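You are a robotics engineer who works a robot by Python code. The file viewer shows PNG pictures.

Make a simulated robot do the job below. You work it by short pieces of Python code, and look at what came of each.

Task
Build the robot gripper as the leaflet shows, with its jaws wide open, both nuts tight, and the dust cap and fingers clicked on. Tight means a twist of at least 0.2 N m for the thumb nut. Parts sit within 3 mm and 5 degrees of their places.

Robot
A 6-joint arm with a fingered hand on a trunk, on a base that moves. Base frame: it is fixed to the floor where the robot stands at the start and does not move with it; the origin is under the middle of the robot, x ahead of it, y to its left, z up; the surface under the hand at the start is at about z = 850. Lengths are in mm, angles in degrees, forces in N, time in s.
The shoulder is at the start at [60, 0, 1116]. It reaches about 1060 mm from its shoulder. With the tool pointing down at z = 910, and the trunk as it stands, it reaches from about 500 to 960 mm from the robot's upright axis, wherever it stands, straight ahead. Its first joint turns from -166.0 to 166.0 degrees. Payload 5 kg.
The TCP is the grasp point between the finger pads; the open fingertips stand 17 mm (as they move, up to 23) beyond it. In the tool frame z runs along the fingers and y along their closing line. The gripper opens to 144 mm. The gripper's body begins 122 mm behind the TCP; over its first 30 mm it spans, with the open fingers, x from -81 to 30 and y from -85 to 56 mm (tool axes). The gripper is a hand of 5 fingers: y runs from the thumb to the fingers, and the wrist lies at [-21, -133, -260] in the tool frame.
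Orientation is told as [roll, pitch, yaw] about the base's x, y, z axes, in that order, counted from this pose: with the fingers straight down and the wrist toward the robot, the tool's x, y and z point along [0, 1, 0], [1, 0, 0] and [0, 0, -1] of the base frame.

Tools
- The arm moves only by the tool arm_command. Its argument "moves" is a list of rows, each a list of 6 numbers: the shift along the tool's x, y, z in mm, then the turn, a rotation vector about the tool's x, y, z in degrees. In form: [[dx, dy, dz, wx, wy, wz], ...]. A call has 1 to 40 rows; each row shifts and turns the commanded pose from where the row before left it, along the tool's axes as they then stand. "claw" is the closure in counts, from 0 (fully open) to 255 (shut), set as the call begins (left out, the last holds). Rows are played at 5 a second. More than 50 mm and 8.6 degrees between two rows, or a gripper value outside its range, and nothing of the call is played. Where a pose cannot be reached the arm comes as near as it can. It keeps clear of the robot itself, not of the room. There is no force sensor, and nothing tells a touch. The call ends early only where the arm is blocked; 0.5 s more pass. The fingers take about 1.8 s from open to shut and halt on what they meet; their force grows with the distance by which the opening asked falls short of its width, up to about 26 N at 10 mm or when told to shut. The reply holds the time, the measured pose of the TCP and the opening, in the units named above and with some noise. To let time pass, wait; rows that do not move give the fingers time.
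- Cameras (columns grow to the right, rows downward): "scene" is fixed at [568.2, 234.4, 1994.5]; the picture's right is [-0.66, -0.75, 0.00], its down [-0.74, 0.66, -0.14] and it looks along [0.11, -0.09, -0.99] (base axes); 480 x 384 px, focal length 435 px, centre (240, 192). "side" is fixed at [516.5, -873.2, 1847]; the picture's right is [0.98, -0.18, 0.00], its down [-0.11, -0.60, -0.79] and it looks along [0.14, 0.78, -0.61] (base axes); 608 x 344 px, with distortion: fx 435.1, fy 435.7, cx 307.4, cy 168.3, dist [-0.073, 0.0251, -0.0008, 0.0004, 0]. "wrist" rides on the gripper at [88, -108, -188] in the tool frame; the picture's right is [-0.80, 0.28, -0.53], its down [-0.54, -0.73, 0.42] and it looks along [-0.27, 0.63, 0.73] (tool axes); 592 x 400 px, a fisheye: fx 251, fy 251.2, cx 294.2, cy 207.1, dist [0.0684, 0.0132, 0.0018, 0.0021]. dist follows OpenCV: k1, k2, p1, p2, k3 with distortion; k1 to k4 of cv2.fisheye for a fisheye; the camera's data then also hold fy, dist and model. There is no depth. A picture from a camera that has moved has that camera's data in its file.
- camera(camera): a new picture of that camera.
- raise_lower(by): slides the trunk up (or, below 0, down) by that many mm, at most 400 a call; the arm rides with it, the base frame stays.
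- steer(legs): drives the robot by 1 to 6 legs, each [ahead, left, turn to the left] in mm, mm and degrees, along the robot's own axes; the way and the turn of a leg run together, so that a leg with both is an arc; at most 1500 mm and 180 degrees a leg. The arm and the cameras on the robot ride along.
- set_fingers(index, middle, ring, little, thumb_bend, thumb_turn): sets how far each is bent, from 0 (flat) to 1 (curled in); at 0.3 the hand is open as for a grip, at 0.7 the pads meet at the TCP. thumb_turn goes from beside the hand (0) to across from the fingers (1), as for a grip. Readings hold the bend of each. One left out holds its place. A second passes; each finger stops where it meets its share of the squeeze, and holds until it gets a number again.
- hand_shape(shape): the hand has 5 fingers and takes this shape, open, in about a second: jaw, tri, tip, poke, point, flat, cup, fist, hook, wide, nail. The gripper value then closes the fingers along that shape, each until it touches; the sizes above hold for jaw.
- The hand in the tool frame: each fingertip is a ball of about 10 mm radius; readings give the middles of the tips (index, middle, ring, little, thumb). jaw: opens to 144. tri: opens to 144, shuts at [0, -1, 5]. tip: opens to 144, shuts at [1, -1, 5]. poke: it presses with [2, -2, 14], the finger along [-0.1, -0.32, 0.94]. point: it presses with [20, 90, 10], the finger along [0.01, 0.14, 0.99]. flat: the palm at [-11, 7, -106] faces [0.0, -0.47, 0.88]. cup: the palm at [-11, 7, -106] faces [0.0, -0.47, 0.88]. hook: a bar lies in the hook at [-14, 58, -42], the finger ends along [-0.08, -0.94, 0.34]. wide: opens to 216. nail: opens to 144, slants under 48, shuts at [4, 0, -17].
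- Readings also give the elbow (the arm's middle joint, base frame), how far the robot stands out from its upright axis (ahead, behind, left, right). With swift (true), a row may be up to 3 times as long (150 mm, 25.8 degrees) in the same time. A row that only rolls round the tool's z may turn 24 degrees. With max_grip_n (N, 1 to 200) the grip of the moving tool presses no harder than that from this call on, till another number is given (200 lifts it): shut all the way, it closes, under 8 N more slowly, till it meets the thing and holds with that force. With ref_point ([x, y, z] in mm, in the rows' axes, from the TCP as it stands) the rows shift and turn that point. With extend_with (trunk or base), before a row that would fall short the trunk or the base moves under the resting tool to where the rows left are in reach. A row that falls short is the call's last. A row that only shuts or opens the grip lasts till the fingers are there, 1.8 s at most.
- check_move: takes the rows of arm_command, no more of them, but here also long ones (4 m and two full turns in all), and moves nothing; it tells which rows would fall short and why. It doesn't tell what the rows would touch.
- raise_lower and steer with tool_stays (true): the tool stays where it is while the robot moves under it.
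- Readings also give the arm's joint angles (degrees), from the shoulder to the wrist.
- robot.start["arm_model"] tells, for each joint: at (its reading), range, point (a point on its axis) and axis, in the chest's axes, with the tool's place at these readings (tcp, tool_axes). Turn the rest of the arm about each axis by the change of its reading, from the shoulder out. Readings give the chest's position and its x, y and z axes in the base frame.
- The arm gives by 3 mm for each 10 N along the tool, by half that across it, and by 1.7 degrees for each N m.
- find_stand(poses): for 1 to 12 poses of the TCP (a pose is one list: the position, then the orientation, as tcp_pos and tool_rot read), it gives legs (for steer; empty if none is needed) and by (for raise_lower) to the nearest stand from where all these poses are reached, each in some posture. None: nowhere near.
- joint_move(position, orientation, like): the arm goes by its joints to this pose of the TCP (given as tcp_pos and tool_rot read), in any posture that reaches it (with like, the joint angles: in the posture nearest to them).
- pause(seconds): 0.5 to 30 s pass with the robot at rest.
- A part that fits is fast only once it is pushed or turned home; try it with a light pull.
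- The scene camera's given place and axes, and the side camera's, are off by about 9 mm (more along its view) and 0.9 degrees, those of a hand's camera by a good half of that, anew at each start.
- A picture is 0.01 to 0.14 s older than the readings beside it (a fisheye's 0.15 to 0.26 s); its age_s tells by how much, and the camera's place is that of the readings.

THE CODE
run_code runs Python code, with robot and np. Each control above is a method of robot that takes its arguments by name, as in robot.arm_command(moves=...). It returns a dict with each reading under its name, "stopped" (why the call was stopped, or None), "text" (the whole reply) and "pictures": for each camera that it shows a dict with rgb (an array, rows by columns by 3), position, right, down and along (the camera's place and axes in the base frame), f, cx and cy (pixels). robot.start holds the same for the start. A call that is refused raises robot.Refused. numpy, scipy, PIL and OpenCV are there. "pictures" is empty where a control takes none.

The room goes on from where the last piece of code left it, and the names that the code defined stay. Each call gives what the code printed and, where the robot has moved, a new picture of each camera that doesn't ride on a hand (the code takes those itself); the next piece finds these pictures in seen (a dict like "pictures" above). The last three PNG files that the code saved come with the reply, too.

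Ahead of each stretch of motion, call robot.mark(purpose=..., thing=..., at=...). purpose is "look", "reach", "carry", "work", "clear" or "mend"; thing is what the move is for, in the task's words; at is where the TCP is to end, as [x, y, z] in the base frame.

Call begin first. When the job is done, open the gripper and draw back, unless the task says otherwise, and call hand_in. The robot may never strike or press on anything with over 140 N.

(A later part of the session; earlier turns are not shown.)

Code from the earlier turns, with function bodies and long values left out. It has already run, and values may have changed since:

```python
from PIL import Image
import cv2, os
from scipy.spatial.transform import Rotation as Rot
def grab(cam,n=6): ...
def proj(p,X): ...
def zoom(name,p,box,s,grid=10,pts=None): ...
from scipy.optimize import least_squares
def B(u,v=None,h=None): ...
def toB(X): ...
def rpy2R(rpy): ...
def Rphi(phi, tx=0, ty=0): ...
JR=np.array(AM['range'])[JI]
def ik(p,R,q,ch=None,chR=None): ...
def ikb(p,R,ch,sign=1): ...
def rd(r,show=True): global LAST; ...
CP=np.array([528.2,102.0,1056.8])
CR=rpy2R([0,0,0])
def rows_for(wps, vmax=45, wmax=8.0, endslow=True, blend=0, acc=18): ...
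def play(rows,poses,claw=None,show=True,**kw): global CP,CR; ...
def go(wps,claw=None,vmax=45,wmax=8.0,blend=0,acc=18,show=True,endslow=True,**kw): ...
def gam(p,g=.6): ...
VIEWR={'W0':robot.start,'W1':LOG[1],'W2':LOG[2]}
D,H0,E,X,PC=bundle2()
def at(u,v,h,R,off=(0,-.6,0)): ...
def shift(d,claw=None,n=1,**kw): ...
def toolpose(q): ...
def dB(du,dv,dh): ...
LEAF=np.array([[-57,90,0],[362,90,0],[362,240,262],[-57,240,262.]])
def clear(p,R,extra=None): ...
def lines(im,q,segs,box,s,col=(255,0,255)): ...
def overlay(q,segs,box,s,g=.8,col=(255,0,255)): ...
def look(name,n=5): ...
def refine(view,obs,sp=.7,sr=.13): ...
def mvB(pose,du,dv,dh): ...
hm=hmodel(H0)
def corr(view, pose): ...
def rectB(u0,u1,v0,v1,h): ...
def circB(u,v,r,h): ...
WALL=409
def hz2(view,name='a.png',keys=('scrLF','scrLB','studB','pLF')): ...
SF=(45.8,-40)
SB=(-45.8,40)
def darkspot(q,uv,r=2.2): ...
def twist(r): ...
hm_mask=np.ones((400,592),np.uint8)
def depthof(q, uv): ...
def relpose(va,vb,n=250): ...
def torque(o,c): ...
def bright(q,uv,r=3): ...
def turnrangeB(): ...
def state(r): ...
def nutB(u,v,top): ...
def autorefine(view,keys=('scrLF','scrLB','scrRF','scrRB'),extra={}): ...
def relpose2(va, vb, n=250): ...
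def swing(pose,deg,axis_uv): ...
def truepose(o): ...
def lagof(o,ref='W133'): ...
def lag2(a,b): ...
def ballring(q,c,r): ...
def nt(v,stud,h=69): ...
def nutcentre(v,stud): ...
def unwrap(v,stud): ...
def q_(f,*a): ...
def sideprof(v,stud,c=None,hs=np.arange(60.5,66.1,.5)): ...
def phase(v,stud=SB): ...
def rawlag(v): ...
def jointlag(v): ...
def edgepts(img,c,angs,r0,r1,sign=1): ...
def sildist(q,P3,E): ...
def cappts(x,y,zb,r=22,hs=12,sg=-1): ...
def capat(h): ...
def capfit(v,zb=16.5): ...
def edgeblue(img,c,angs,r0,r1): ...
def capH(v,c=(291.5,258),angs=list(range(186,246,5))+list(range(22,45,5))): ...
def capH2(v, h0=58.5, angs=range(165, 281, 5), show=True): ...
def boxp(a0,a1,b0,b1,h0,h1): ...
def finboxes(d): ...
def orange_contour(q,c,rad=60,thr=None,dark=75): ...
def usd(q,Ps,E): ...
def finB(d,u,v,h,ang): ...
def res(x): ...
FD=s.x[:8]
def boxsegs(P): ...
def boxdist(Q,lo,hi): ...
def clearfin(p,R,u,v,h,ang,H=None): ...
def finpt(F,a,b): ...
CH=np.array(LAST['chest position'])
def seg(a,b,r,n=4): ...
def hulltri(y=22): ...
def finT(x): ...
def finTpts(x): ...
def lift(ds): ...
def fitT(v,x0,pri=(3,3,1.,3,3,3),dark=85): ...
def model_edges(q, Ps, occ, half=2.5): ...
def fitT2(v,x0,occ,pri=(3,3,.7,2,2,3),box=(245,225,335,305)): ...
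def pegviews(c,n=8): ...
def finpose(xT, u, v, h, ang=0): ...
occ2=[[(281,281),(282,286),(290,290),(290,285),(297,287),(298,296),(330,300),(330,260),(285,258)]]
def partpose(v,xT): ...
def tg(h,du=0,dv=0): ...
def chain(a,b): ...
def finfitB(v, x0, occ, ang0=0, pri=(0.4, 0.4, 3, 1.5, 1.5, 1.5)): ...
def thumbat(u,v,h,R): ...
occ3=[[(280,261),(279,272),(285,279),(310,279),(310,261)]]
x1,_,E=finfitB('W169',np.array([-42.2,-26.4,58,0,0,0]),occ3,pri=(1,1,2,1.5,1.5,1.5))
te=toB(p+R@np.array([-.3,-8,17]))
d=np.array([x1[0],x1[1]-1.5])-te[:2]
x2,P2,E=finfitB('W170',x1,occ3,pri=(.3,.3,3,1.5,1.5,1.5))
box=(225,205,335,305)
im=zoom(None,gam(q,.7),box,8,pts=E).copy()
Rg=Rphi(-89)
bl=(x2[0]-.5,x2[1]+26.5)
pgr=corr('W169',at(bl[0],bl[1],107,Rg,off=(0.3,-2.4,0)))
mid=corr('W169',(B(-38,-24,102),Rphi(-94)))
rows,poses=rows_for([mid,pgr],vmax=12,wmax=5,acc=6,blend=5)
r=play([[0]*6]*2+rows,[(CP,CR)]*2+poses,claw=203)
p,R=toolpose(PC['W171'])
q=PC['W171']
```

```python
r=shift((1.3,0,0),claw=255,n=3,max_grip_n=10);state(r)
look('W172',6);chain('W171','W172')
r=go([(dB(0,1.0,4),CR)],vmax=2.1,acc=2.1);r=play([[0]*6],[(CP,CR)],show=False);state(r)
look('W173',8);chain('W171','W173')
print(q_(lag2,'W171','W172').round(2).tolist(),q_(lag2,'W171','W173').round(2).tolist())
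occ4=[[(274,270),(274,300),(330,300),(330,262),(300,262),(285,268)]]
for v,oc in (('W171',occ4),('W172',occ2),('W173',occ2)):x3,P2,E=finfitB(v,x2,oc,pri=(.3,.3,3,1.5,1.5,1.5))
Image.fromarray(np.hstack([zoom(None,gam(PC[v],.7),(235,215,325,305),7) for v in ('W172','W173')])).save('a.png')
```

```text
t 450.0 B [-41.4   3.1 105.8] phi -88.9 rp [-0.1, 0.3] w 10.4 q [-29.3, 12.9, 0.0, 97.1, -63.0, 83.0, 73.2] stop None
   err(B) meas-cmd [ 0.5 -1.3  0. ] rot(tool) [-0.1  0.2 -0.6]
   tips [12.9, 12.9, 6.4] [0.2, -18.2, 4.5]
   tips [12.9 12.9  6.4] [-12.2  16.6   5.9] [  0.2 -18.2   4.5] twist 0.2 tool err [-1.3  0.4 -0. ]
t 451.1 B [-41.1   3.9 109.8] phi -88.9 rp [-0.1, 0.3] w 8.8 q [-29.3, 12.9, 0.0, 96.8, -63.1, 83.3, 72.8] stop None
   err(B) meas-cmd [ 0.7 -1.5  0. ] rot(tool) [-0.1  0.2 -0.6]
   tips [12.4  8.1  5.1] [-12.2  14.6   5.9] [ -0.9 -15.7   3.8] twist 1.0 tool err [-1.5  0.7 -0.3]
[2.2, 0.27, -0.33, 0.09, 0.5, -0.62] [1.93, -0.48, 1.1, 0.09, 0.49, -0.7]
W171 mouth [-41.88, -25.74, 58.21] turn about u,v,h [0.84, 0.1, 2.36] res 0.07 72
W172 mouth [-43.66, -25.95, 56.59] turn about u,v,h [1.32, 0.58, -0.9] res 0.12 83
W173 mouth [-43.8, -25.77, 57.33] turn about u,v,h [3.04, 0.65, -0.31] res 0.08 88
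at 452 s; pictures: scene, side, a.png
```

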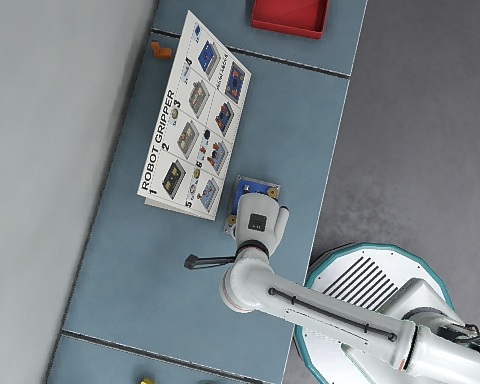

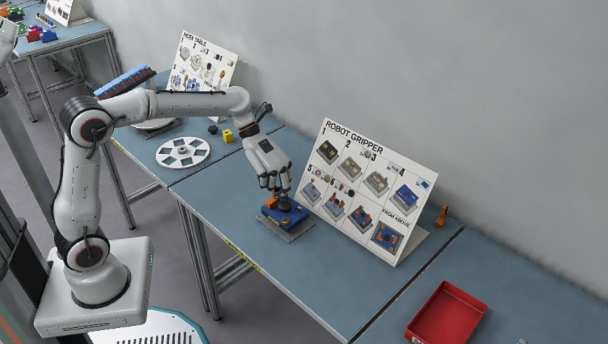

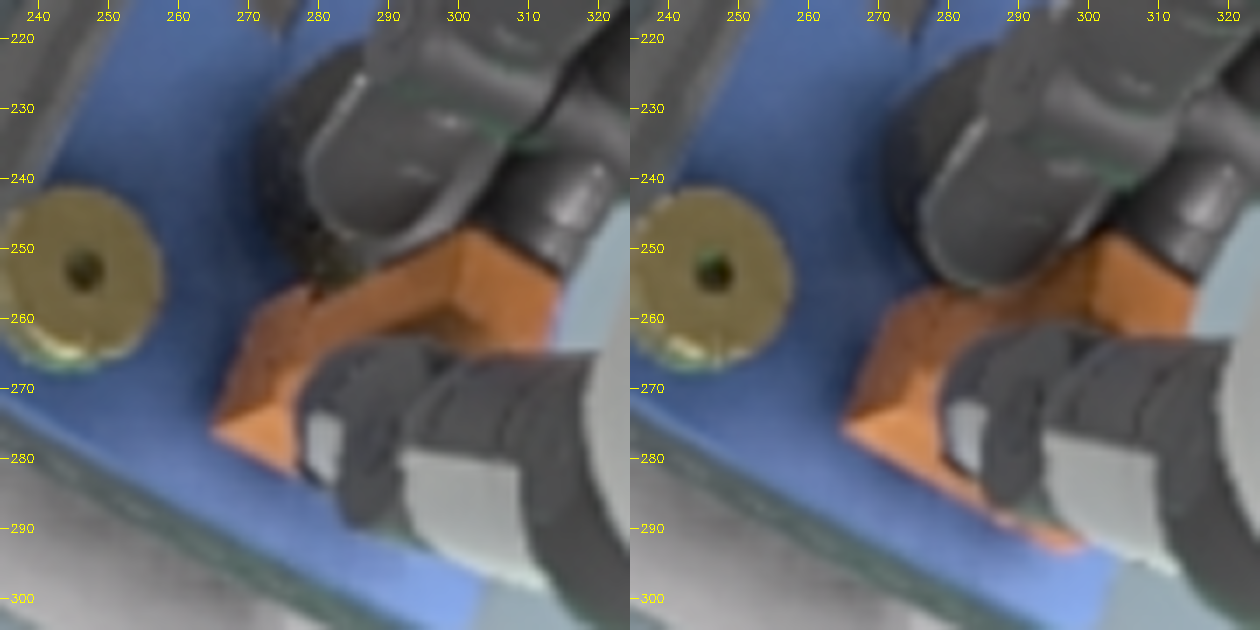

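```python
def spots(v,keys=('scrLF','scrLB','scrRB'),nuts=(SB,)):
    q=PC[v];o={}
    for k in keys:
        c=proj(q,hm[k]);o[k]=darkspot(q,c,1.4)
    for s_ in nuts:
        c=proj(q,B(s_[0],s_[1],68.5));g=q['rgb'][...,0].astype(float);x,y=c
        for it in range(2):
            x0,y0=int(round(x)),int(round(y));Y,X_=np.mgrid[y0-6:y0+7,x0-6:x0+7];G=g[y0-6:y0+7,x0-6:x0+7]
            d=np.hypot(X_-x,Y-y);ref=np.median(G[(d>4.3)&(d<6)]);w=np.clip((ref-G)/(0.25*ref),0,1)*(d<4.6);x,y=((w*X_).sum()/w.sum(),(w*Y).sum()/w.sum())
        o[(s_[0],s_[1],68.5)]=(x,y)
    print(v,{k:(np.array(u)-proj(q,hm[k] if isinstance(k,str) else B(*k))).round(1).tolist() for k,u in o.items()});return o
ims=[]
for v in ('W169','W171','W172','W173'):
    spots(v);p,R=toolpose(PC[v]);print('   tool',toB(p),'reading',toB(VIEWR[v]['tcp_pos']))
    q=PC[v];box=(190,160,330,330)
    im=overlay(q,[rectB(-62,62,-48.3,48.3,52.3),circB(*SB,13,68.6),rectB(35.4,48.4,22.2,30.6,72.3)],box,5,.7)
    ims.append(lines(im,q,sum([boxsegs(P) for P in finB(FD,-42.3,1.0,59.1,1)],[]),np.array(box),5,(0,255,255)))
Image.fromarray(np.hstack(ims[:2])).save('a.png');Image.fromarray(np.hstack(ims[2:])).save('b.png')
```

```text
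W169 {'scrLF': [-0.2, 0.1], 'scrLB': [-0.1, -0.4], 'scrRB': [0.1, -0.4], (-45.8, 40, 68.5): [0.2, 0.4]}
   tool [-34.1 -31.1  96.6] reading [-34.6 -30.5  97.9]
W171 {'scrLF': [-0.3, 0.4], 'scrLB': [-0.5, 0.3], 'scrRB': [0.1, -0.1], (-45.8, 40, 68.5): [-0.3, 1.0]}
   tool [-41.4  -1.  106.1] reading [-39.9   1.8 106.7]
W172 {'scrLF': [-0.1, 0.5], 'scrLB': [-0.7, 0.4], 'scrRB': [-0.3, -0.2], (-45.8, 40, 68.5): [-0.2, 0.6]}
   tool [-41.2   2.5 106.4] reading [-41.4   3.1 105.8]
W173 {'scrLF': [-1.7, -1.2], 'scrLB': [-0.5, 0.2], 'scrRB': [-0.3, -0.0], (-45.8, 40, 68.5): [-0.2, 0.4]}
   tool [-42.    3.2 109. ] reading [-41.2   3.9 110.1]
at 452 s; pictures: a.png, b.png
```

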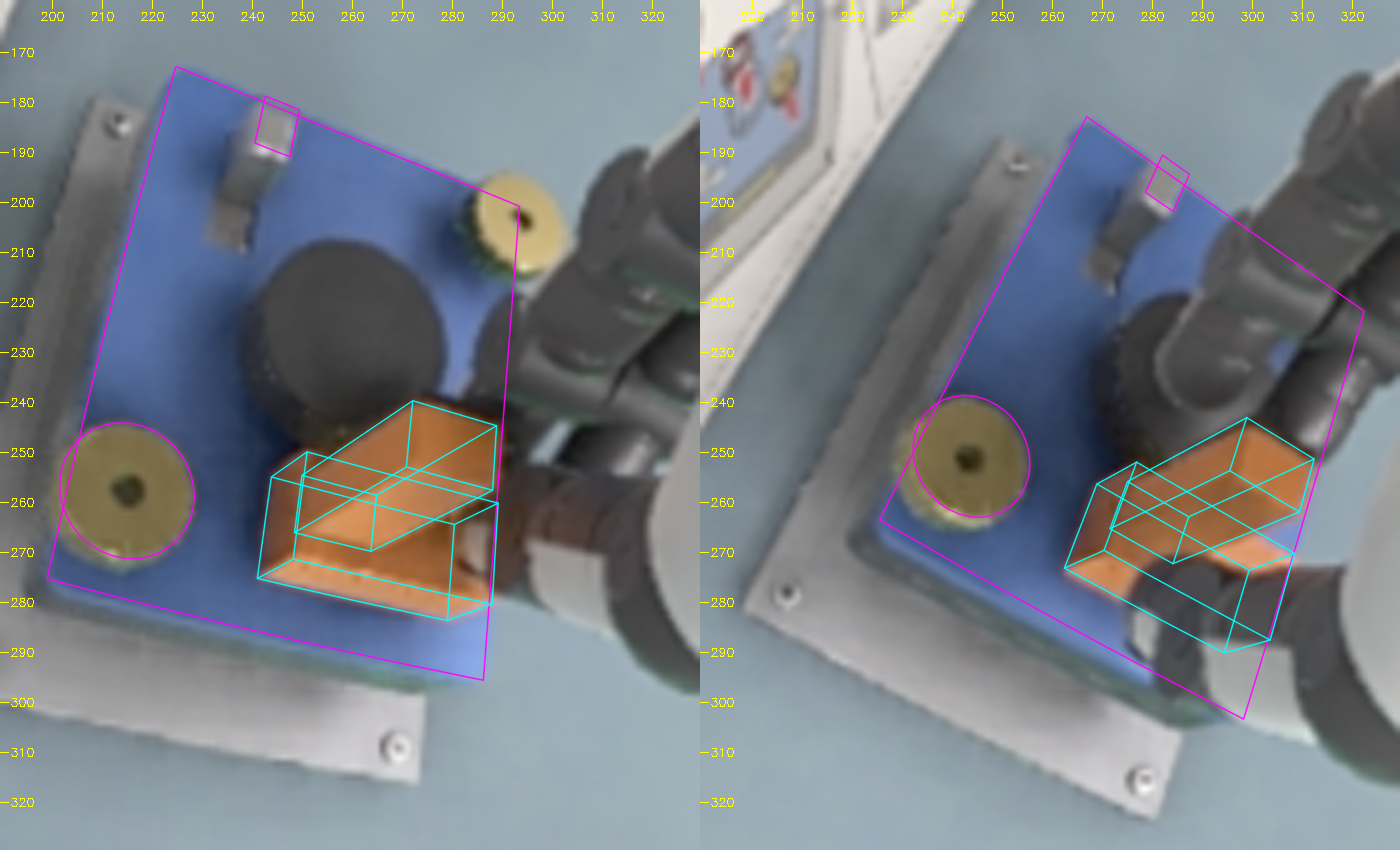

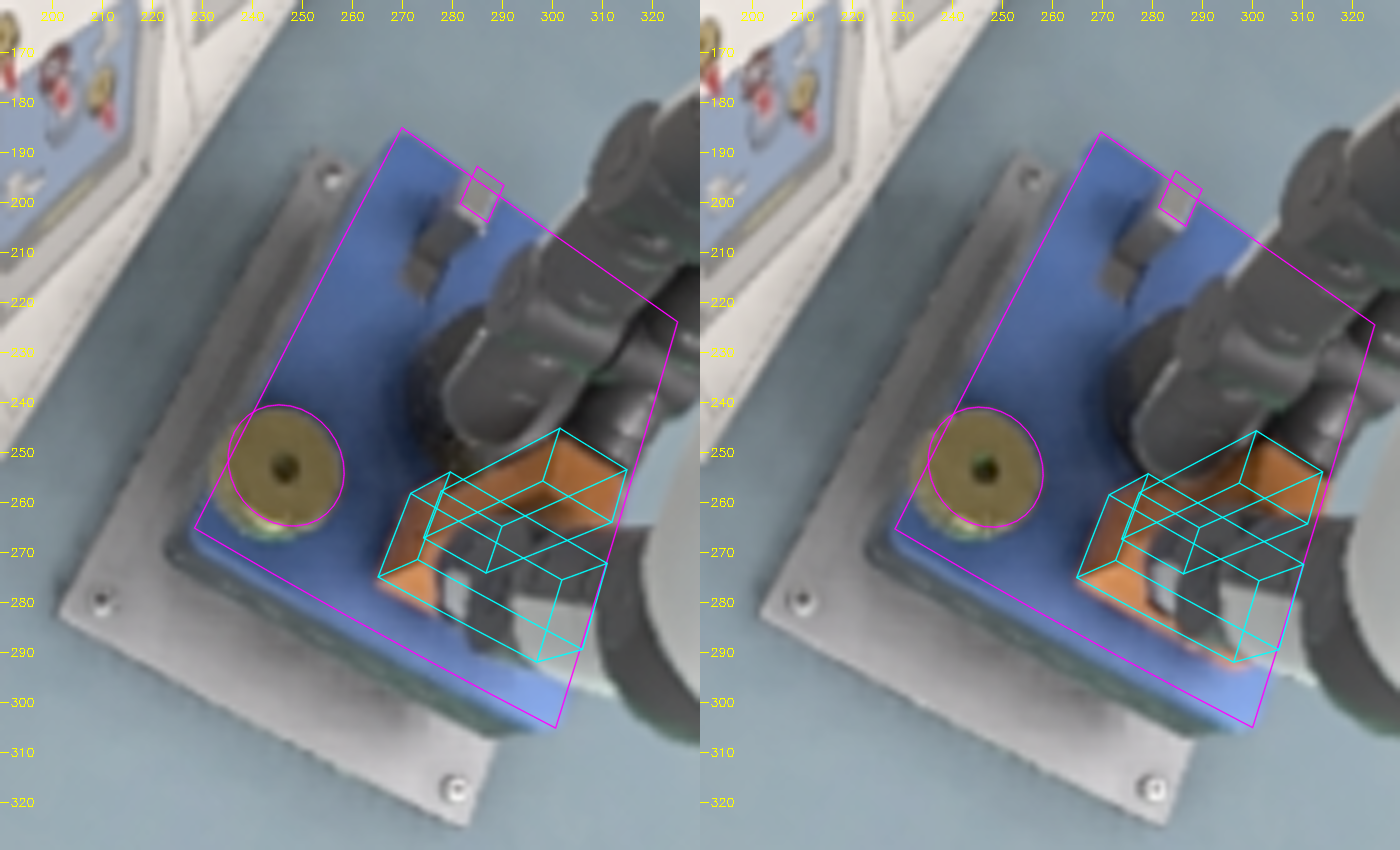

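```python
r=go([(dB(0,-1.5,4),CR)],vmax=2.2,acc=2.2);r=play([[0]*6],[(CP,CR)],show=False);state(r)
look('W174',8);chain('W173','W174')
print(q_(lag2,'W172','W174').round(2).tolist(),q_(lag2,'W173','W174').round(2).tolist())
x3,P2,E=finfitB('W174',np.array([-43.3,-25.6,58,0,0,0]),occ2,pri=(.5,.3,5,1.5,1.5,1.5))
ims=[]
for v in ('W173','W174'):
    q=PC[v];box=(235,215,325,305);im=zoom(None,gam(q,.7),box,8).copy()
    ims.append(lines(im,q,sum([boxsegs(P) for P in finB(FD,-43.3,1.0,59.1,1)],[]),np.array(box),8,(0,255,255)))
Image.fromarray(np.hstack(ims)).save('a.png')
```

```text
t 452.6 B [-41.    3.2 112.4] phi -88.8 rp [0.0, 0.2] w 5.5 q [-29.3, 12.6, 0.0, 96.7, -63.1, 83.6, 72.6] stop None
   err(B) meas-cmd [ 0.8 -0.7 -1.4] rot(tool) [-0.2  0.3 -0.7]
   tips [11.5  7.3  5.2] [-13.   15.1   6.2] [ -0.9 -15.7   3.8] twist 0.2 tool err [-0.5  0.8  1. ]
[0.84, -0.58, 2.67, -0.01, -0.01, -0.09] [1.13, 0.21, 1.21, -0.01, -0.01, -0.02]
W174 mouth [-43.91, -25.61, 58.43] turn about u,v,h [3.46, 0.2, -0.08] res 0.07 86
at 453 s; pictures: scene, side, a.png
```

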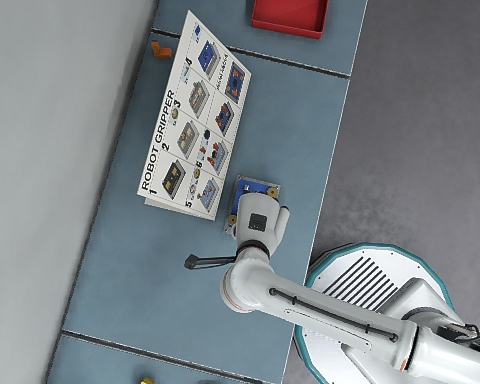

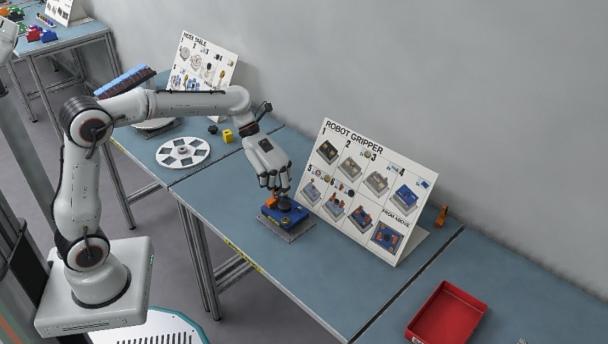

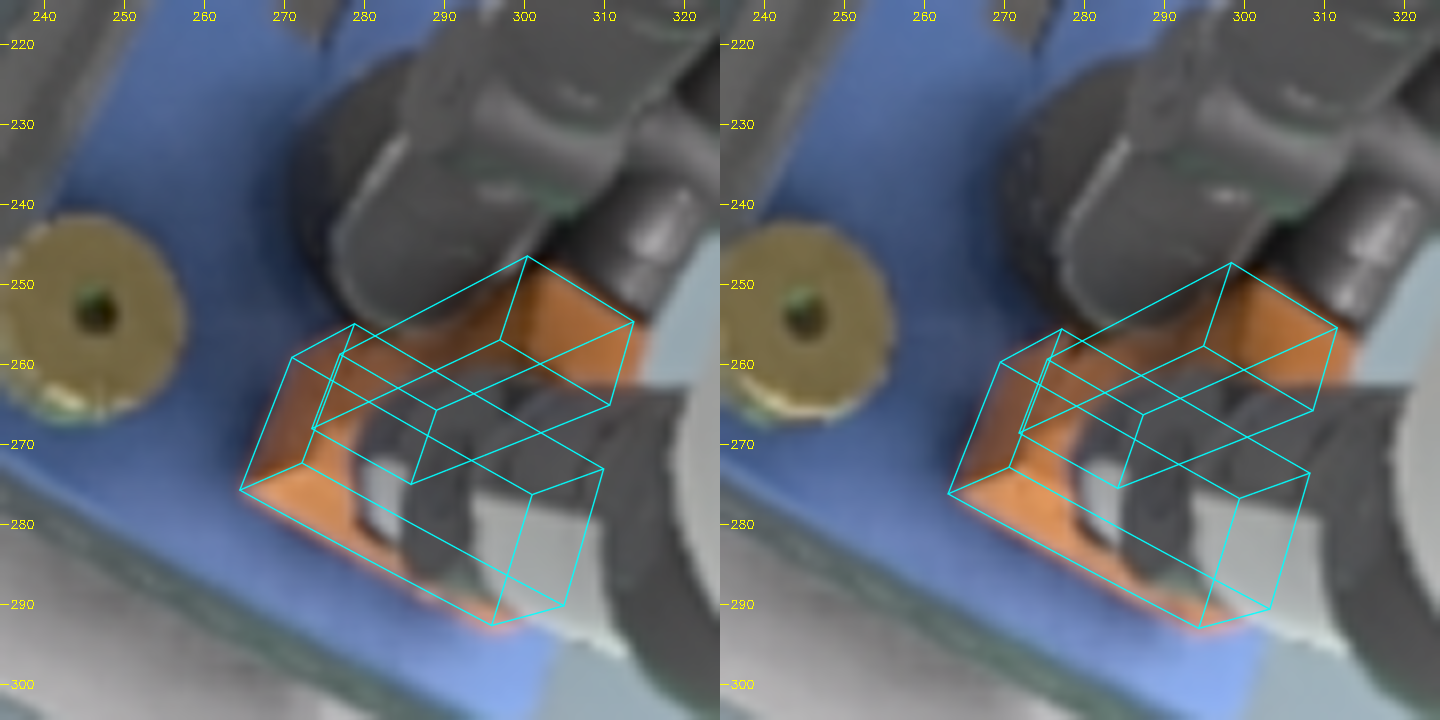

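```python
r=go([(dB(0,4.5,.5),CR)],vmax=1.6,acc=1.6);r=play([[0]*6],[(CP,CR)],show=False);state(r)
look('W175',8);chain('W174','W175')
print(q_(lag2,'W172','W175').round(2).tolist(),q_(lag2,'W174','W175').round(2).tolist())
x3,P2,E=finfitB('W175',np.array([-43.3,-25.6,58,0,0,0]),occ2+[[(272,245),(280,259),(292,258),(298,250),(290,235)]],pri=(.5,.3,5,1.5,1.5,1.5))
ims=[]
for v in ('W174','W175'):
    q=PC[v];box=(235,215,325,305);im=zoom(None,gam(q,.7),box,8).copy()
    ims.append(lines(im,q,sum([boxsegs(P) for P in finB(FD,-43.3,1.0,59.1,1)],[]),np.array(box),8,(0,255,255)))
Image.fromarray(np.hstack(ims)).save('a.png')
```

```text
t 453.9 B [-39.9   5.8 114.1] phi -88.8 rp [0.0, 0.2] w 6.2 q [-29.3, 13.1, 0.0, 95.9, -63.2, 83.9, 72.2] stop None
   err(B) meas-cmd [ 2.  -2.6 -0.2] rot(tool) [-0.2  0.3 -0.7]
   tips [11.5  7.3  5.2] [-13.   15.1   6.2] [ -0.9 -15.7   3.8] twist 0.2 tool err [-2.6  2.   0.2]
[-0.75, 0.25, 2.13, 0.02, -0.02, -0.07] [-1.65, 0.87, -0.59, 0.01, -0.03, 0.01]
W175 mouth [-43.26, -25.37, 58.38] turn about u,v,h [1.85, 0.7, 0.24] res 0.05 70
at 454 s; pictures: scene, side, a.png
```

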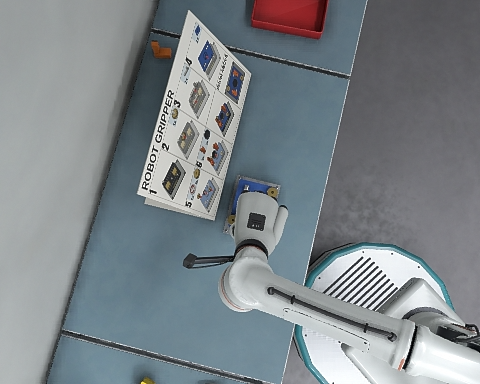

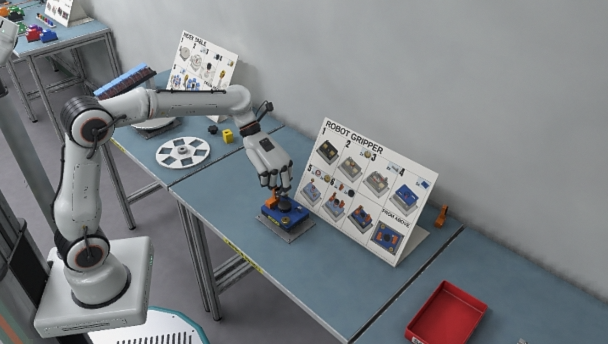

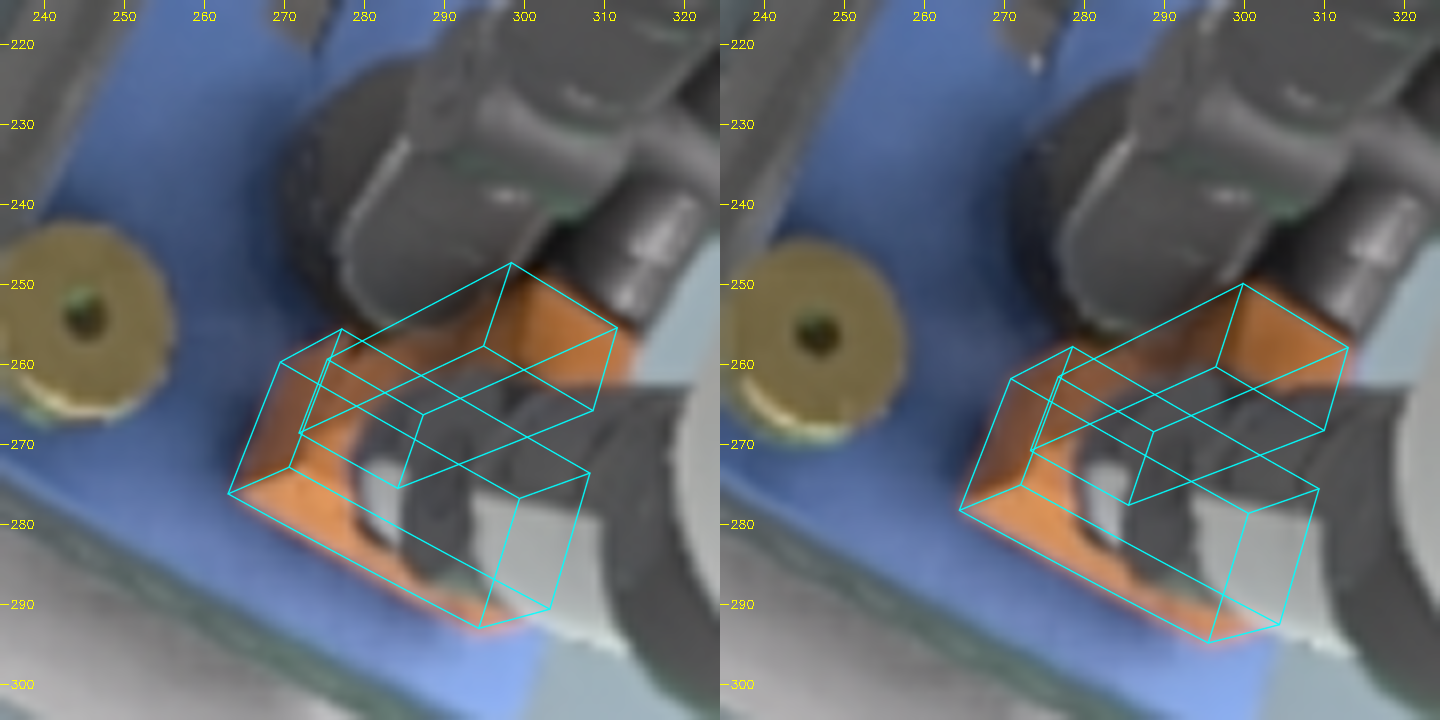

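```python
Pm2=B(362,345,30)
sc=dict(PC['SC']);sc['rgb']=grab('scene',10)['rgb'];sd=dict(PC['SD']);sd['rgb']=grab('side',10)['rgb'];PC['SC2']=sc;PC['SD2']=sd
c2=[]
for v,q in PC.items():
    if not v.startswith('W'):continue
    c=proj(q,Pm2);d=np.linalg.norm(q['position']-Pm2)
    if 20<c[0]<570 and 20<c[1]<380 and hm_mask[int(c[1]),int(c[0])]>0:
        w=q['rgb'][int(c[1])-8:int(c[1])+9,int(c[0])-8:int(c[0])+9];n=((w[...,0]-w[...,2])>60).sum()
        if n>30:c2.append((round(d),v,int(n),toB(q['position']).round().tolist()))
c2.sort();print(c2)
ims=[]
for v in ['SC2','SD2']+[x[1] for x in c2[:6]]:
    q=PC[v];c=proj(q,Pm2);x,y=int(c[0]),int(c[1]);im=zoom(None,gam(q,.8),(x-20,y-20,x+20,y+20),9).copy();cv2.putText(im,v,(5,350),0,.7,(255,255,255),2);ims.append(im)
while len(ims)<8:ims.append(ims[0]*0)
Image.fromarray(np.vstack([np.hstack(ims[:4]),np.hstack(ims[4:])])).save('a.png')
Image.fromarray(np.hstack([zoom(None,gam(PC['W161'],.8),(220,30,440,270),3),zoom(None,gam(sd,.8),(360,140,480,260),6)])).save('b.png')
print(LEAF,WALL)
```

```text
[(626, 'W128', 57, [-171.0, 117.0, 267.0]), (666, 'W11', 145, [-274.0, 296.0, 224.0]), (667, 'W10', 132, [-275.0, 296.0, 223.0]), (682, 'W162', 140, [-269.0, 207.0, 247.0]), (683, 'W163', 136, [-271.0, 206.0, 247.0]), (694, 'W164', 140, [-271.0, 205.0, 279.0]), (705, 'W161', 132, [-279.0, 202.0, 285.0]), (726, 'W28', 120, [-329.0, 236.0, 225.0]), (727, 'W27', 128, [-329.0, 235.0, 226.0]), (734, 'W29', 124, [-329.0, 237.0, 255.0]), (735, 'W26', 131, [-327.0, 232.0, 259.0])]
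[[-57.  90.   0.]
 [362.  90.   0.]
 [362. 240. 262.]
 [-57. 240. 262.]] 409
at 454 s; pictures: a.png, b.png
```

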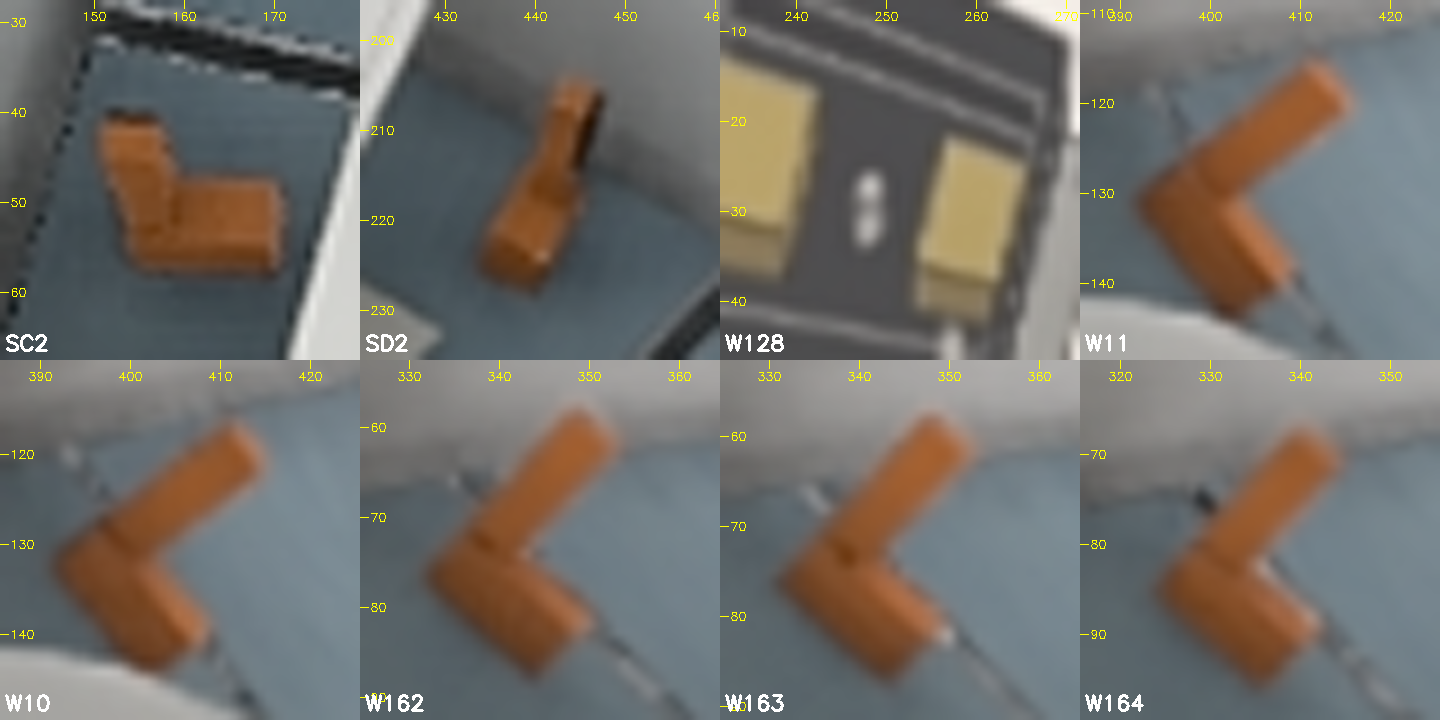

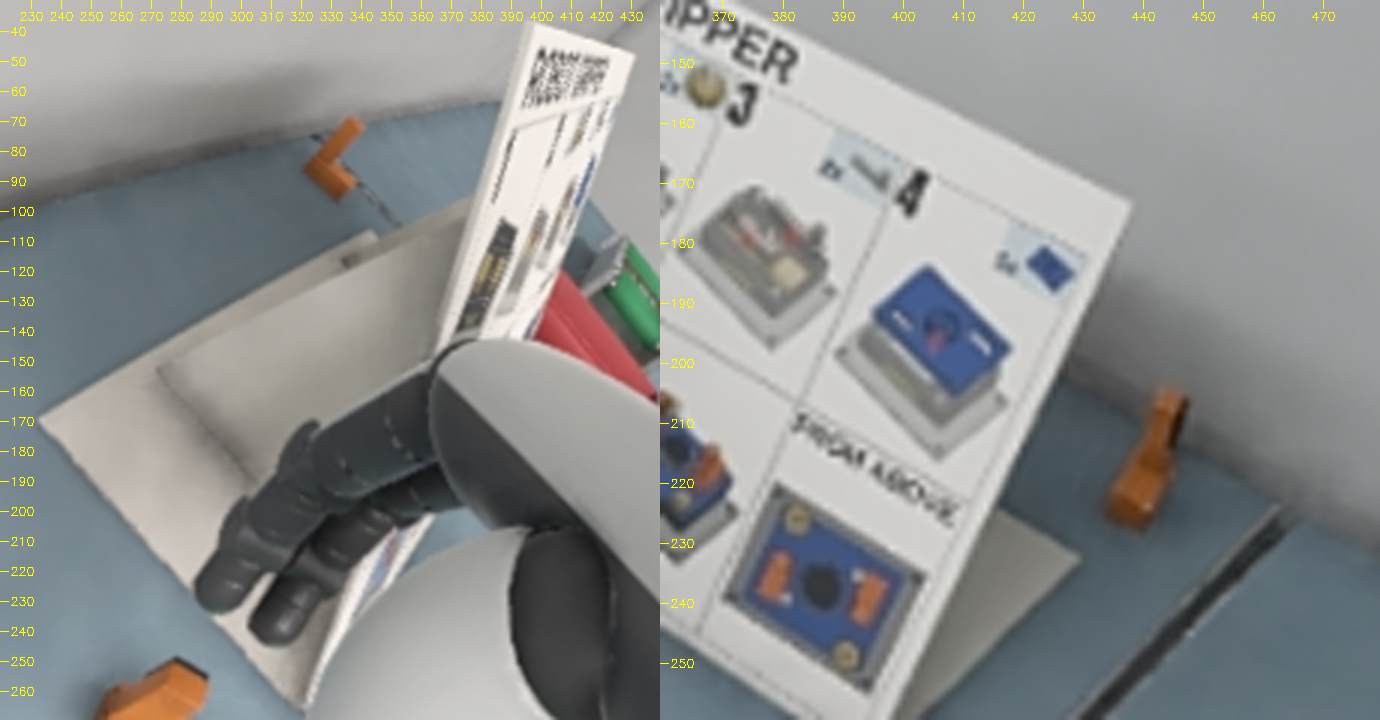

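```python
vs=['SC2','SD2','W162','W163','W11']
Es={}
for v in vs:
    q=PC[v];c=proj(q,Pm2);x,y=int(c[0]),int(c[1]);S=6;im=cv2.resize(q['rgb'][y-22:y+22,x-22:x+22].astype(np.float32),None,fx=S,fy=S,interpolation=cv2.INTER_CUBIC)
    g=im[...,0]-im[...,2];m=(g>(np.median(g)+np.percentile(g,97))/2).astype(np.uint8)
    C=max(cv2.findContours(m,cv2.RETR_EXTERNAL,cv2.CHAIN_APPROX_NONE)[0],key=len)[:,0].astype(float)[::6];Es[v]=(C+.5)/S-.5+[x-22,y-22]
def res(x):
    out=[]
    for i,v in enumerate(vs):
        sh=x[3+2*i:5+2*i];out.append(usd(PC[v],finB(FD,x[0],x[1],0,x[2]),Es[v]-sh)/.3);out.append(sh/(.5 if i<2 else 1.2)*3)
    return np.concatenate(out)
s=least_squares(res,np.r_[358,357,0,np.zeros(2*len(vs))],loss='soft_l1');F2=s.x[:3];print(F2,s.x[3:].round(1).reshape(-1,2).tolist(),np.median(np.abs(s.fun))*.3)
ims=[]
for v in vs[:4]:
    q=PC[v];c=proj(q,Pm2);x,y=int(c[0]),int(c[1]);box=(x-20,y-20,x+20,y+20);im=zoom(None,gam(q,.8),box,9).copy()
    ims.append(lines(im,q,sum([boxsegs(P) for P in finB(FD,F2[0],F2[1],0,F2[2])],[]),np.array(box),9,(0,255,255)))
Image.fromarray(np.hstack(ims)).save('a.png')
# the wall, from the gap behind the table and my earlier measure
H=hulltri(26)
for lean in (0,10,15,20,25,30):
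  for tx in (0,):
    R=Rphi(F2[2]+90,tx,lean);p,_=at(F2[0],F2[1],45,R,off=(0,0,5.5));HULL=H
    c=clear(p,R);print(lean,'leaflet %.0f wall %.0f'%c[:2],c[2],c[3],'wrist',toB(p+R@[-21,-133,-260]).round(),'cam',toB(p+R@[88,-108,-188]).round())
```

```text
[360.  357.9  12.3] [[0.0, 0.1], [-0.7, -0.5], [0.5, -0.4], [0.2, -0.5], [0.4, -0.1]] 0.2678945162476509
0 leaflet 112 wall -46 [  88. -108. -188.] [ -21. -133. -260.] wrist [485. 407. 310.] cam [484. 295. 238.]
10 leaflet 122 wall -90 [  88. -108. -188.] [ -21. -133. -260.] wrist [476. 451. 303.] cam [477. 329. 251.]
15 leaflet 130 wall -112 [  88. -108. -188.] [ -21. -133. -260.] wrist [471. 473. 296.] cam [473. 347. 255.]
20 leaflet 140 wall -133 [  88. -108. -188.] [ -21. -133. -260.] wrist [466. 494. 287.] cam [469. 365. 257.]
25 leaflet 152 wall -153 [  88. -108. -188.] [ -21. -133. -260.] wrist [462. 514. 277.] cam [465. 383. 258.]
30 leaflet 165 wall -173 [  88. -108. -188.] [ -21. -133. -260.] wrist [458. 534. 264.] cam [461. 401. 257.]
at 454 s; pictures: a.png
```

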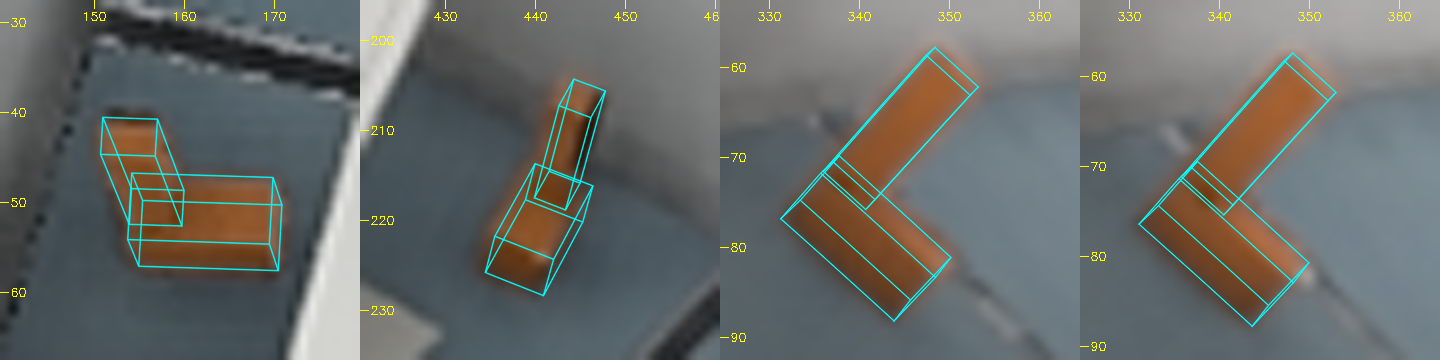

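```python
HULL=hulltri(26)
for lean in (-15,-20,-25,-30,-35):
    R=Rphi(F2[2]+90,0,lean);p,_=at(F2[0],F2[1],45,R,off=(0,0,5.5))
    c=clear(p,R);print(lean,'leaflet %.0f wall %.0f'%c[:2],c[2],c[3],'wrist',toB(p+R@[-21,-133,-260]).round(),'cam',toB(p+R@[88,-108,-188]).round(),end=' | ')
    R=Rphi(-90,0,lean);p,_=at(42,0,103,R,off=(0,0,5.5));c=clear(p,R);print('place leaflet %.0f'%c[0],clearfin(p,R,-43,1,59,0)[0],'wrist',toB(p+R@[-21,-133,-260]).round())
print(robot.start['arm_model'])
print(toB(np.r_[CH[:2],850]),CH)
```

```text
-15 leaflet 86 wall -2 [ -21.  -70. -175.] [-62.  19. -50.] wrist [500. 339. 307.] cam [494. 249. 209.] | place leaflet 70 19.2 wrist [-91.  48. 365.]
-20 leaflet 77 wall 4 [ -21.  -70. -175.] [-62.  19. -50.] wrist [505. 317. 302.] cam [497. 235. 197.] | place leaflet 51 18.9 wrist [-91.  71. 360.]
-25 leaflet 71 wall 10 [ -21.  -70. -175.] [-62.  19. -50.] wrist [510. 295. 294.] cam [500. 223. 183.] | place leaflet 33 18.7 wrist [-91.  93. 352.]
-30 leaflet 66 wall 17 [ -21.  -70. -175.] [-62.  19. -50.] wrist [514. 274. 285.] cam [502. 212. 169.] | place leaflet 17 18.8 wrist [-91. 115. 343.]
-35 leaflet 62 wall 24 [ -21.  -70. -175.] [-62.  19. -50.] wrist [519. 254. 275.] cam [505. 202. 153.] | place leaflet 2 19.0 wrist [-91. 135. 333.]
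{'at': [-13.43, -17.18, 0.0, 115.28, -25.42, 53.88, 4.3], 'range': [[-164.0, 164.0], [-84.0, 118.0], [0.0, 0.0], [2.0, 147.0], [-164.0, 164.0], [-164.0, 164.0], [-172.0, 172.0]], 'point': [[59.6, -0.5, -171.4], [59.6, -0.6, 0.3], [29.0, -8.0, 101.6], [-5.8, -16.4, 349.7], [125.9, 15.0, 370.1], [394.6, 79.2, 330.9], [436.8, 79.2, 275.0]], 'axis': [[0.0004, 0.0006, -1.0], [-0.2322, 0.9727, 0.0005], [0.0, 0.0, 0.0], [-0.2322, 0.9727, 0.0005], [0.963, 0.23, -0.1404], [0.2493, 0.8638, -0.4378], [0.6022, 0.0006, -0.7983]], 'slides': [False, False, False, False, False, False, False], 'tcp': [528.1, 100.7, 70.8], 'tool_axes': [[-0.0001, 1.0, 0.0007], [1.0, 0.0001, 0.0005], [0.0005, 0.0007, -1.0]]}
[-257.4 -583.4    0. ] [  1.4   0.8 987.1]
at 454 s; pictures: none, as the robot has not moved
```

```python
LEAN=-27
Rk=Rphi(F2[2]+90,0,LEAN);Pk=at(F2[0],F2[1],45,Rk,off=(0,0,5.5))
Rl=Rphi(-90,0,LEAN);Pl=at(42,0,103,Rl,off=(0,0,5.5))
Pp=thumbat(42,27.5,76,Rphi(-75))
print(JR.tolist())
def chest(ub,vb,z):c=B(ub,vb,0);return np.array([c[0],c[1],z])
for z in (987,1060):
  for ub,vb in ((100,-530),(200,-530),(300,-530),(380,-530),(300,-580),(380,-580)):
    ch=chest(ub,vb,z);out=[]
    for P in (Pk,mvB(Pk,0,-10,50),Pl,Pp):
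        q,e=ikb(P[0],P[1],ch);out.append((q.round().astype(int).tolist(),round(e)))
    print(z,ub,vb,out)
```

```text
[[-164.0, 164.0], [-84.0, 118.0], [2.0, 147.0], [-164.0, 164.0], [-164.0, 164.0], [-172.0, 172.0]]
987 100 -530 [([-9, 73, 12, 10, 108, -169], 73), ([-8, 70, 12, 9, 112, -168], 74), ([-56, 32, 73, -84, 143, 44], 0), ([-60, 11, 101, -65, 93, 84], 0)]
987 200 -530 [([-15, 73, 12, 11, 108, -163], 45), ([-15, 69, 12, 9, 111, -162], 47), ([-64, 40, 61, -98, 164, 32], 1), ([-69, 19, 91, -67, 102, 85], 0)]
987 300 -530 [([-22, 73, 12, 12, 105, -156], 26), ([-22, 69, 12, 10, 108, -155], 27), ([-71, 44, 54, -93, 164, 38], 33), ([-77, 29, 76, -70, 113, 84], 0)]
987 380 -530 [([-28, 72, 12, 12, 101, -150], 16), ([-28, 69, 12, 11, 105, -149], 17), ([-76, 48, 47, -90, 164, 43], 61), ([-82, 40, 60, -75, 125, 78], 0)]
987 300 -580 [([-23, 73, 12, 15, 97, -153], 60), ([-23, 70, 12, 14, 101, -152], 61), ([-69, 49, 45, -95, 164, 35], 50), ([-74, 36, 66, -72, 116, 78], 0)]
987 380 -580 [([-28, 73, 12, 16, 94, -148], 51), ([-28, 70, 12, 14, 97, -147], 51), ([-74, 52, 39, -92, 164, 40], 79), ([-79, 49, 45, -80, 131, 69], 0)]
1060 100 -530 [([-9, 78, 12, 12, 105, -170], 66), ([-8, 75, 12, 10, 109, -170], 64), ([-56, 35, 79, -73, 129, 58], 0), ([-60, 16, 107, -63, 83, 94], 0)]
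1060 200 -530 [([-15, 78, 12, 12, 104, -164], 38), ([-15, 74, 12, 10, 108, -164], 36), ([-64, 42, 67, -78, 143, 54], 0), ([-69, 23, 96, -63, 92, 95], 0)]
1060 300 -530 [([-22, 78, 12, 13, 101, -158], 18), ([-22, 74, 12, 11, 105, -157], 16), ([-71, 52, 50, -92, 164, 40], 8), ([-77, 33, 82, -65, 103, 93], 0)]
1060 380 -530 [([-28, 78, 12, 14, 97, -152], 8), ([-28, 74, 12, 12, 102, -151], 6), ([-76, 56, 43, -89, 164, 44], 38), ([-82, 42, 66, -68, 114, 89], 0)]
1060 300 -580 [([-23, 78, 12, 17, 94, -155], 53), ([-23, 75, 12, 15, 98, -154], 50), ([-69, 57, 41, -95, 164, 36], 28), ([-74, 39, 72, -67, 105, 88], 0)]
1060 380 -580 [([-28, 78, 12, 18, 90, -150], 43), ([-28, 75, 12, 16, 94, -149], 41), ([-74, 60, 35, -92, 164, 41], 58), ([-79, 50, 53, -72, 118, 81], 0)]
at 454 s; pictures: none, as the robot has not moved
```

```python
def ikh(P,ub,vb,z,hd,q0_=None):
    ch=chest(ub,vb,z);Rh=Rot.from_euler('z',hd,degrees=True).as_matrix()
    p=Rh.T@(P[0]-ch);R=Rh.T@P[1]
    if q0_ is not None:return ik(p,R,q0_,np.zeros(3),np.eye(3))
    return ikb(p,R,np.zeros(3))
for z in (1060,1117,1170):
  for ub,vb,hd in ((380,-535,0),(450,-535,0),(520,-535,0),(600,-535,0),(380,-535,25),(450,-535,25),(520,-535,25)):
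    out=[]
    for P in (Pk,mvB(Pk,0,-10,60)):
        q,e=ikh(P,ub,vb,z,hd);out.append((q.round().astype(int).tolist(),round(e)))
    print(z,ub,vb,hd,out)
for z in (1060,1117,1170):
  for ub,vb,hd in ((50,-535,0),(150,-535,0),(250,-535,0),(150,-535,25),(250,-535,25)):
    out=[]
    for P in (Pl,mvB(Pl,0,0,30),Pp):
        q,e=ikh(P,ub,vb,z,hd);out.append((q.round().astype(int).tolist(),round(e)))
    print(z,ub,vb,hd,out)
def posel(P):
    Rz=P[1]@np.linalg.inv(rpy2R([0,0,0]));return P[0].round(1).tolist()+Rot.from_matrix(Rz).as_euler('xyz',degrees=True).round(2).tolist()
print(posel((CP,CR)),LAST['tcp_pos'],LAST['tool_rot'])
print(robot.find_stand(poses=[posel(Pk),posel(mvB(Pk,0,-10,60))])['text'])
print(robot.find_stand(poses=[posel(Pk),posel(Pl),posel(Pp)])['text'])
```

```text
1060 380 -535 0 [([-28, 78, 12, 15, 97, -151], 11), ([-28, 73, 12, 12, 101, -150], 10)]
1060 450 -535 0 [([-33, 78, 12, 16, 93, -146], 7), ([-33, 73, 12, 13, 97, -145], 6)]
1060 520 -535 0 [([-38, 78, 12, 17, 88, -140], 8), ([-38, 73, 12, 14, 93, -139], 7)]
1060 600 -535 0 [([-44, 78, 12, 18, 82, -133], 14), ([-44, 73, 12, 15, 86, -132], 13)]
1060 380 -535 25 [([-1, 78, 12, 14, 99, -154], 7), ([-1, 73, 12, 11, 104, -153], 6)]
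1060 450 -535 25 [([-6, 78, 12, 15, 96, -148], 1), ([-6, 73, 12, 12, 100, -147], 0)]
1060 520 -535 25 [([-11, 78, 12, 16, 91, -142], 0), ([-11, 70, 18, 15, 93, -142], 0)]
1117 380 -535 0 [([-28, 82, 12, 17, 93, -153], 9), ([-28, 78, 12, 14, 98, -152], 5)]
1117 450 -535 0 [([-33, 82, 12, 18, 89, -147], 5), ([-33, 77, 12, 15, 94, -146], 1)]
1117 520 -535 0 [([-38, 82, 12, 19, 85, -142], 5), ([-38, 77, 12, 16, 90, -140], 1)]
1117 600 -535 0 [([-44, 82, 12, 20, 79, -135], 11), ([-44, 78, 12, 17, 83, -133], 7)]
1117 380 -535 25 [([-1, 82, 12, 16, 96, -155], 4), ([-1, 76, 14, 13, 100, -154], 0)]
1117 450 -535 25 [([-6, 77, 21, 19, 88, -151], 0), ([-6, 68, 28, 19, 89, -151], 0)]
1117 520 -535 25 [([-11, 76, 23, 21, 82, -146], 0), ([-11, 68, 30, 20, 84, -145], 0)]
1170 380 -535 0 [([-28, 86, 12, 19, 90, -154], 9), ([-28, 81, 12, 16, 95, -153], 2)]
1170 450 -535 0 [([-33, 86, 12, 20, 86, -149], 5), ([-33, 76, 22, 20, 86, -149], 0)]
1170 520 -535 0 [([-38, 86, 12, 21, 81, -143], 5), ([-38, 76, 21, 21, 82, -143], 0)]
1170 600 -535 0 [([-44, 86, 12, 22, 75, -137], 12), ([-44, 81, 12, 19, 80, -135], 4)]
1170 380 -535 25 [([-1, 86, 12, 18, 92, -156], 4), ([-1, 75, 24, 18, 92, -157], 0)]
1170 450 -535 25 [([-6, 81, 20, 21, 85, -152], 0), ([-6, 70, 32, 22, 84, -153], 0)]
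1170 520 -535 25 [([-11, 80, 23, 23, 79, -147], 0), ([-11, 70, 33, 24, 79, -148], 0)]
1060 50 -535 0 [([-52, 33, 82, -72, 124, 58], 0), ([-52, 31, 80, -76, 129, 53], 0), ([-54, 14, 109, -63, 78, 92], 0)]
1060 150 -535 0 [([-60, 39, 72, -75, 136, 56], 0), ([-60, 38, 70, -80, 142, 50], 0), ([-64, 20, 101, -63, 88, 94], 0)]
1060 250 -535 0 [([-68, 49, 56, -86, 155, 45], 0), ([-68, 47, 54, -95, 164, 36], 2), ([-73, 28, 89, -64, 97, 94], 0)]
1060 150 -535 25 [([-34, 36, 77, -73, 132, 58], 0), ([-34, 34, 75, -77, 137, 53], 0), ([-38, 17, 105, -63, 85, 95], 0)]
1060 250 -535 25 [([-41, 44, 64, -80, 147, 52], 0), ([-41, 43, 61, -87, 155, 44], 0), ([-47, 25, 94, -63, 95, 95], 0)]
1117 50 -535 0 [([-52, 37, 84, -67, 116, 66], 0), ([-52, 35, 83, -69, 120, 62], 0), ([-54, 19, 112, -63, 72, 100], 0)]
1117 150 -535 0 [([-60, 42, 75, -68, 126, 65], 0), ([-60, 40, 74, -71, 131, 60], 0), ([-64, 24, 104, -62, 81, 101], 0)]
1117 250 -535 0 [([-68, 51, 59, -74, 142, 58], 0), ([-68, 50, 58, -80, 148, 52], 0), ([-73, 32, 92, -62, 90, 101], 0)]
1117 150 -535 25 [([-34, 39, 80, -67, 122, 67], 0), ([-34, 37, 79, -70, 127, 63], 0), ([-38, 22, 108, -62, 78, 102], 0)]
1117 250 -535 25 [([-41, 47, 67, -70, 135, 63], 0), ([-41, 45, 65, -75, 141, 58], 0), ([-47, 29, 97, -61, 88, 102], 0)]
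1170 50 -535 0 [([-52, 41, 86, -63, 109, 72], 0), ([-52, 38, 85, -65, 113, 69], 0), ([-54, 24, 113, -64, 66, 107], 0)]
1170 150 -535 0 [([-60, 46, 76, -63, 119, 71], 0), ([-60, 44, 76, -66, 123, 68], 0), ([-64, 29, 105, -62, 75, 108], 0)]
1170 250 -535 0 [([-68, 55, 61, -68, 133, 67], 0), ([-68, 53, 60, -71, 137, 62], 0), ([-73, 36, 93, -60, 84, 107], 0)]
1170 150 -535 25 [([-34, 43, 81, -62, 115, 73], 0), ([-34, 41, 81, -64, 119, 70], 0), ([-38, 27, 109, -62, 72, 109], 0)]
1170 250 -535 25 [([-41, 51, 68, -65, 127, 70], 0), ([-41, 49, 67, -68, 131, 66], 0), ([-47, 33, 98, -60, 82, 108], 0)]
[609.9, 163.2, 964.3, -0.34, 0.4, -54.49] [608.9, 160.1, 964.1] [0.0, 0.2, -53.8]
legs: [[900.0, -675.0, 0.0], [0.0, 0.0, 15.0]]
by: -100.0
legs: None
by: None
at 454 s; pictures: scene, side
```

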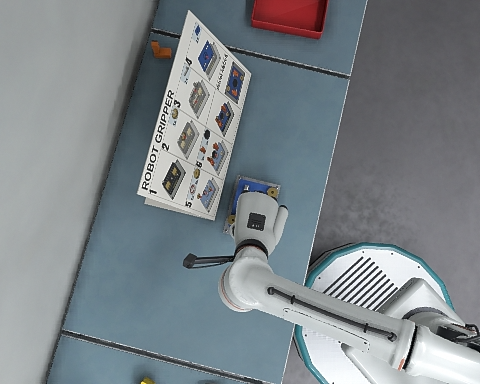

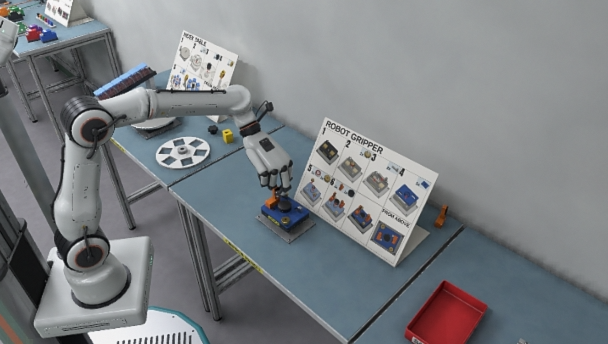

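```python
robot.mark(purpose='clear',thing='finger',at=(CP+[0,0,150]).tolist())
r=go([(dB(0,-3.5,0),CR)],claw=203,vmax=2,acc=2);state(r)
look('W176',8);chain('W175','W176')
x4,P2,E=finfitB('W176',np.array([-42.6,-25.6,58.5,0,0,0]),occ4,pri=(.7,.3,3,1.5,1.5,1.5))
r=robot.raise_lower(by=150);p,R=rd(r);print(r['chest position'],r['robot x, y, heading'])
CP=CP+np.array([0,0,150.])
look('W177',8)
def arcleg(ub,vb,hd):
    x,y,h=LAST['robot x, y, heading'];t=B(ub,vb,0)[:2]-[x,y];th=np.radians(hd-h)
    a=-np.radians(h)-th/2;d=np.array([[np.cos(a),-np.sin(a)],[np.sin(a),np.cos(a)]])@t/np.sinc(th/2/np.pi)
    return [round(float(d[0]),1),round(float(d[1]),1),round(hd-h,1)]
print(arcleg(540,-527,33),ikh(Pk,540,-527,1137,33))
Image.fromarray(np.clip(gam(PC['W177'],.8)['rgb'],0,255).astype(np.uint8)).resize((1184,800),Image.BICUBIC).save('a.png')
```

```text
t 455.1 B [-40.4   4.6 114.4] phi -89.0 rp [0.1, 0.3] w 12.1 q [-29.3, 12.7, 0.0, 96.3, -63.2, 83.9, 72.2] stop None
   err(B) meas-cmd [ 1.4 -0.2  0.1] rot(tool) [-0.1  0.4 -0.5]
   tips [10.8 12.4  4.4] [-12.8  18.8   6.2] [ -1.3 -20.7   4.7] twist 0.3 tool err [-0.3  1.4 -0.1]
W176 mouth [-42.36, -25.56, 58.73] turn about u,v,h [1.96, 0.04, 1.25] res 0.06 65
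t 457.6 B [-40.4   3.1 264.6] phi -89.0 rp [0.0, 0.4] w 28.8 q [-29.2, 12.7, 0.0, 96.3, -63.2, 84.0, 72.1] stop None
[0.5, 1.6, 1135.8] [-1.0, 0.6, -0.2]
[313.9, -748.9, 33.2] (array([  -4.3,   72.1,   32.8,   25. ,   76.4, -147.5]), np.float64(4.724079658440151e-13))
at 458 s; pictures: scene, side, a.png
```

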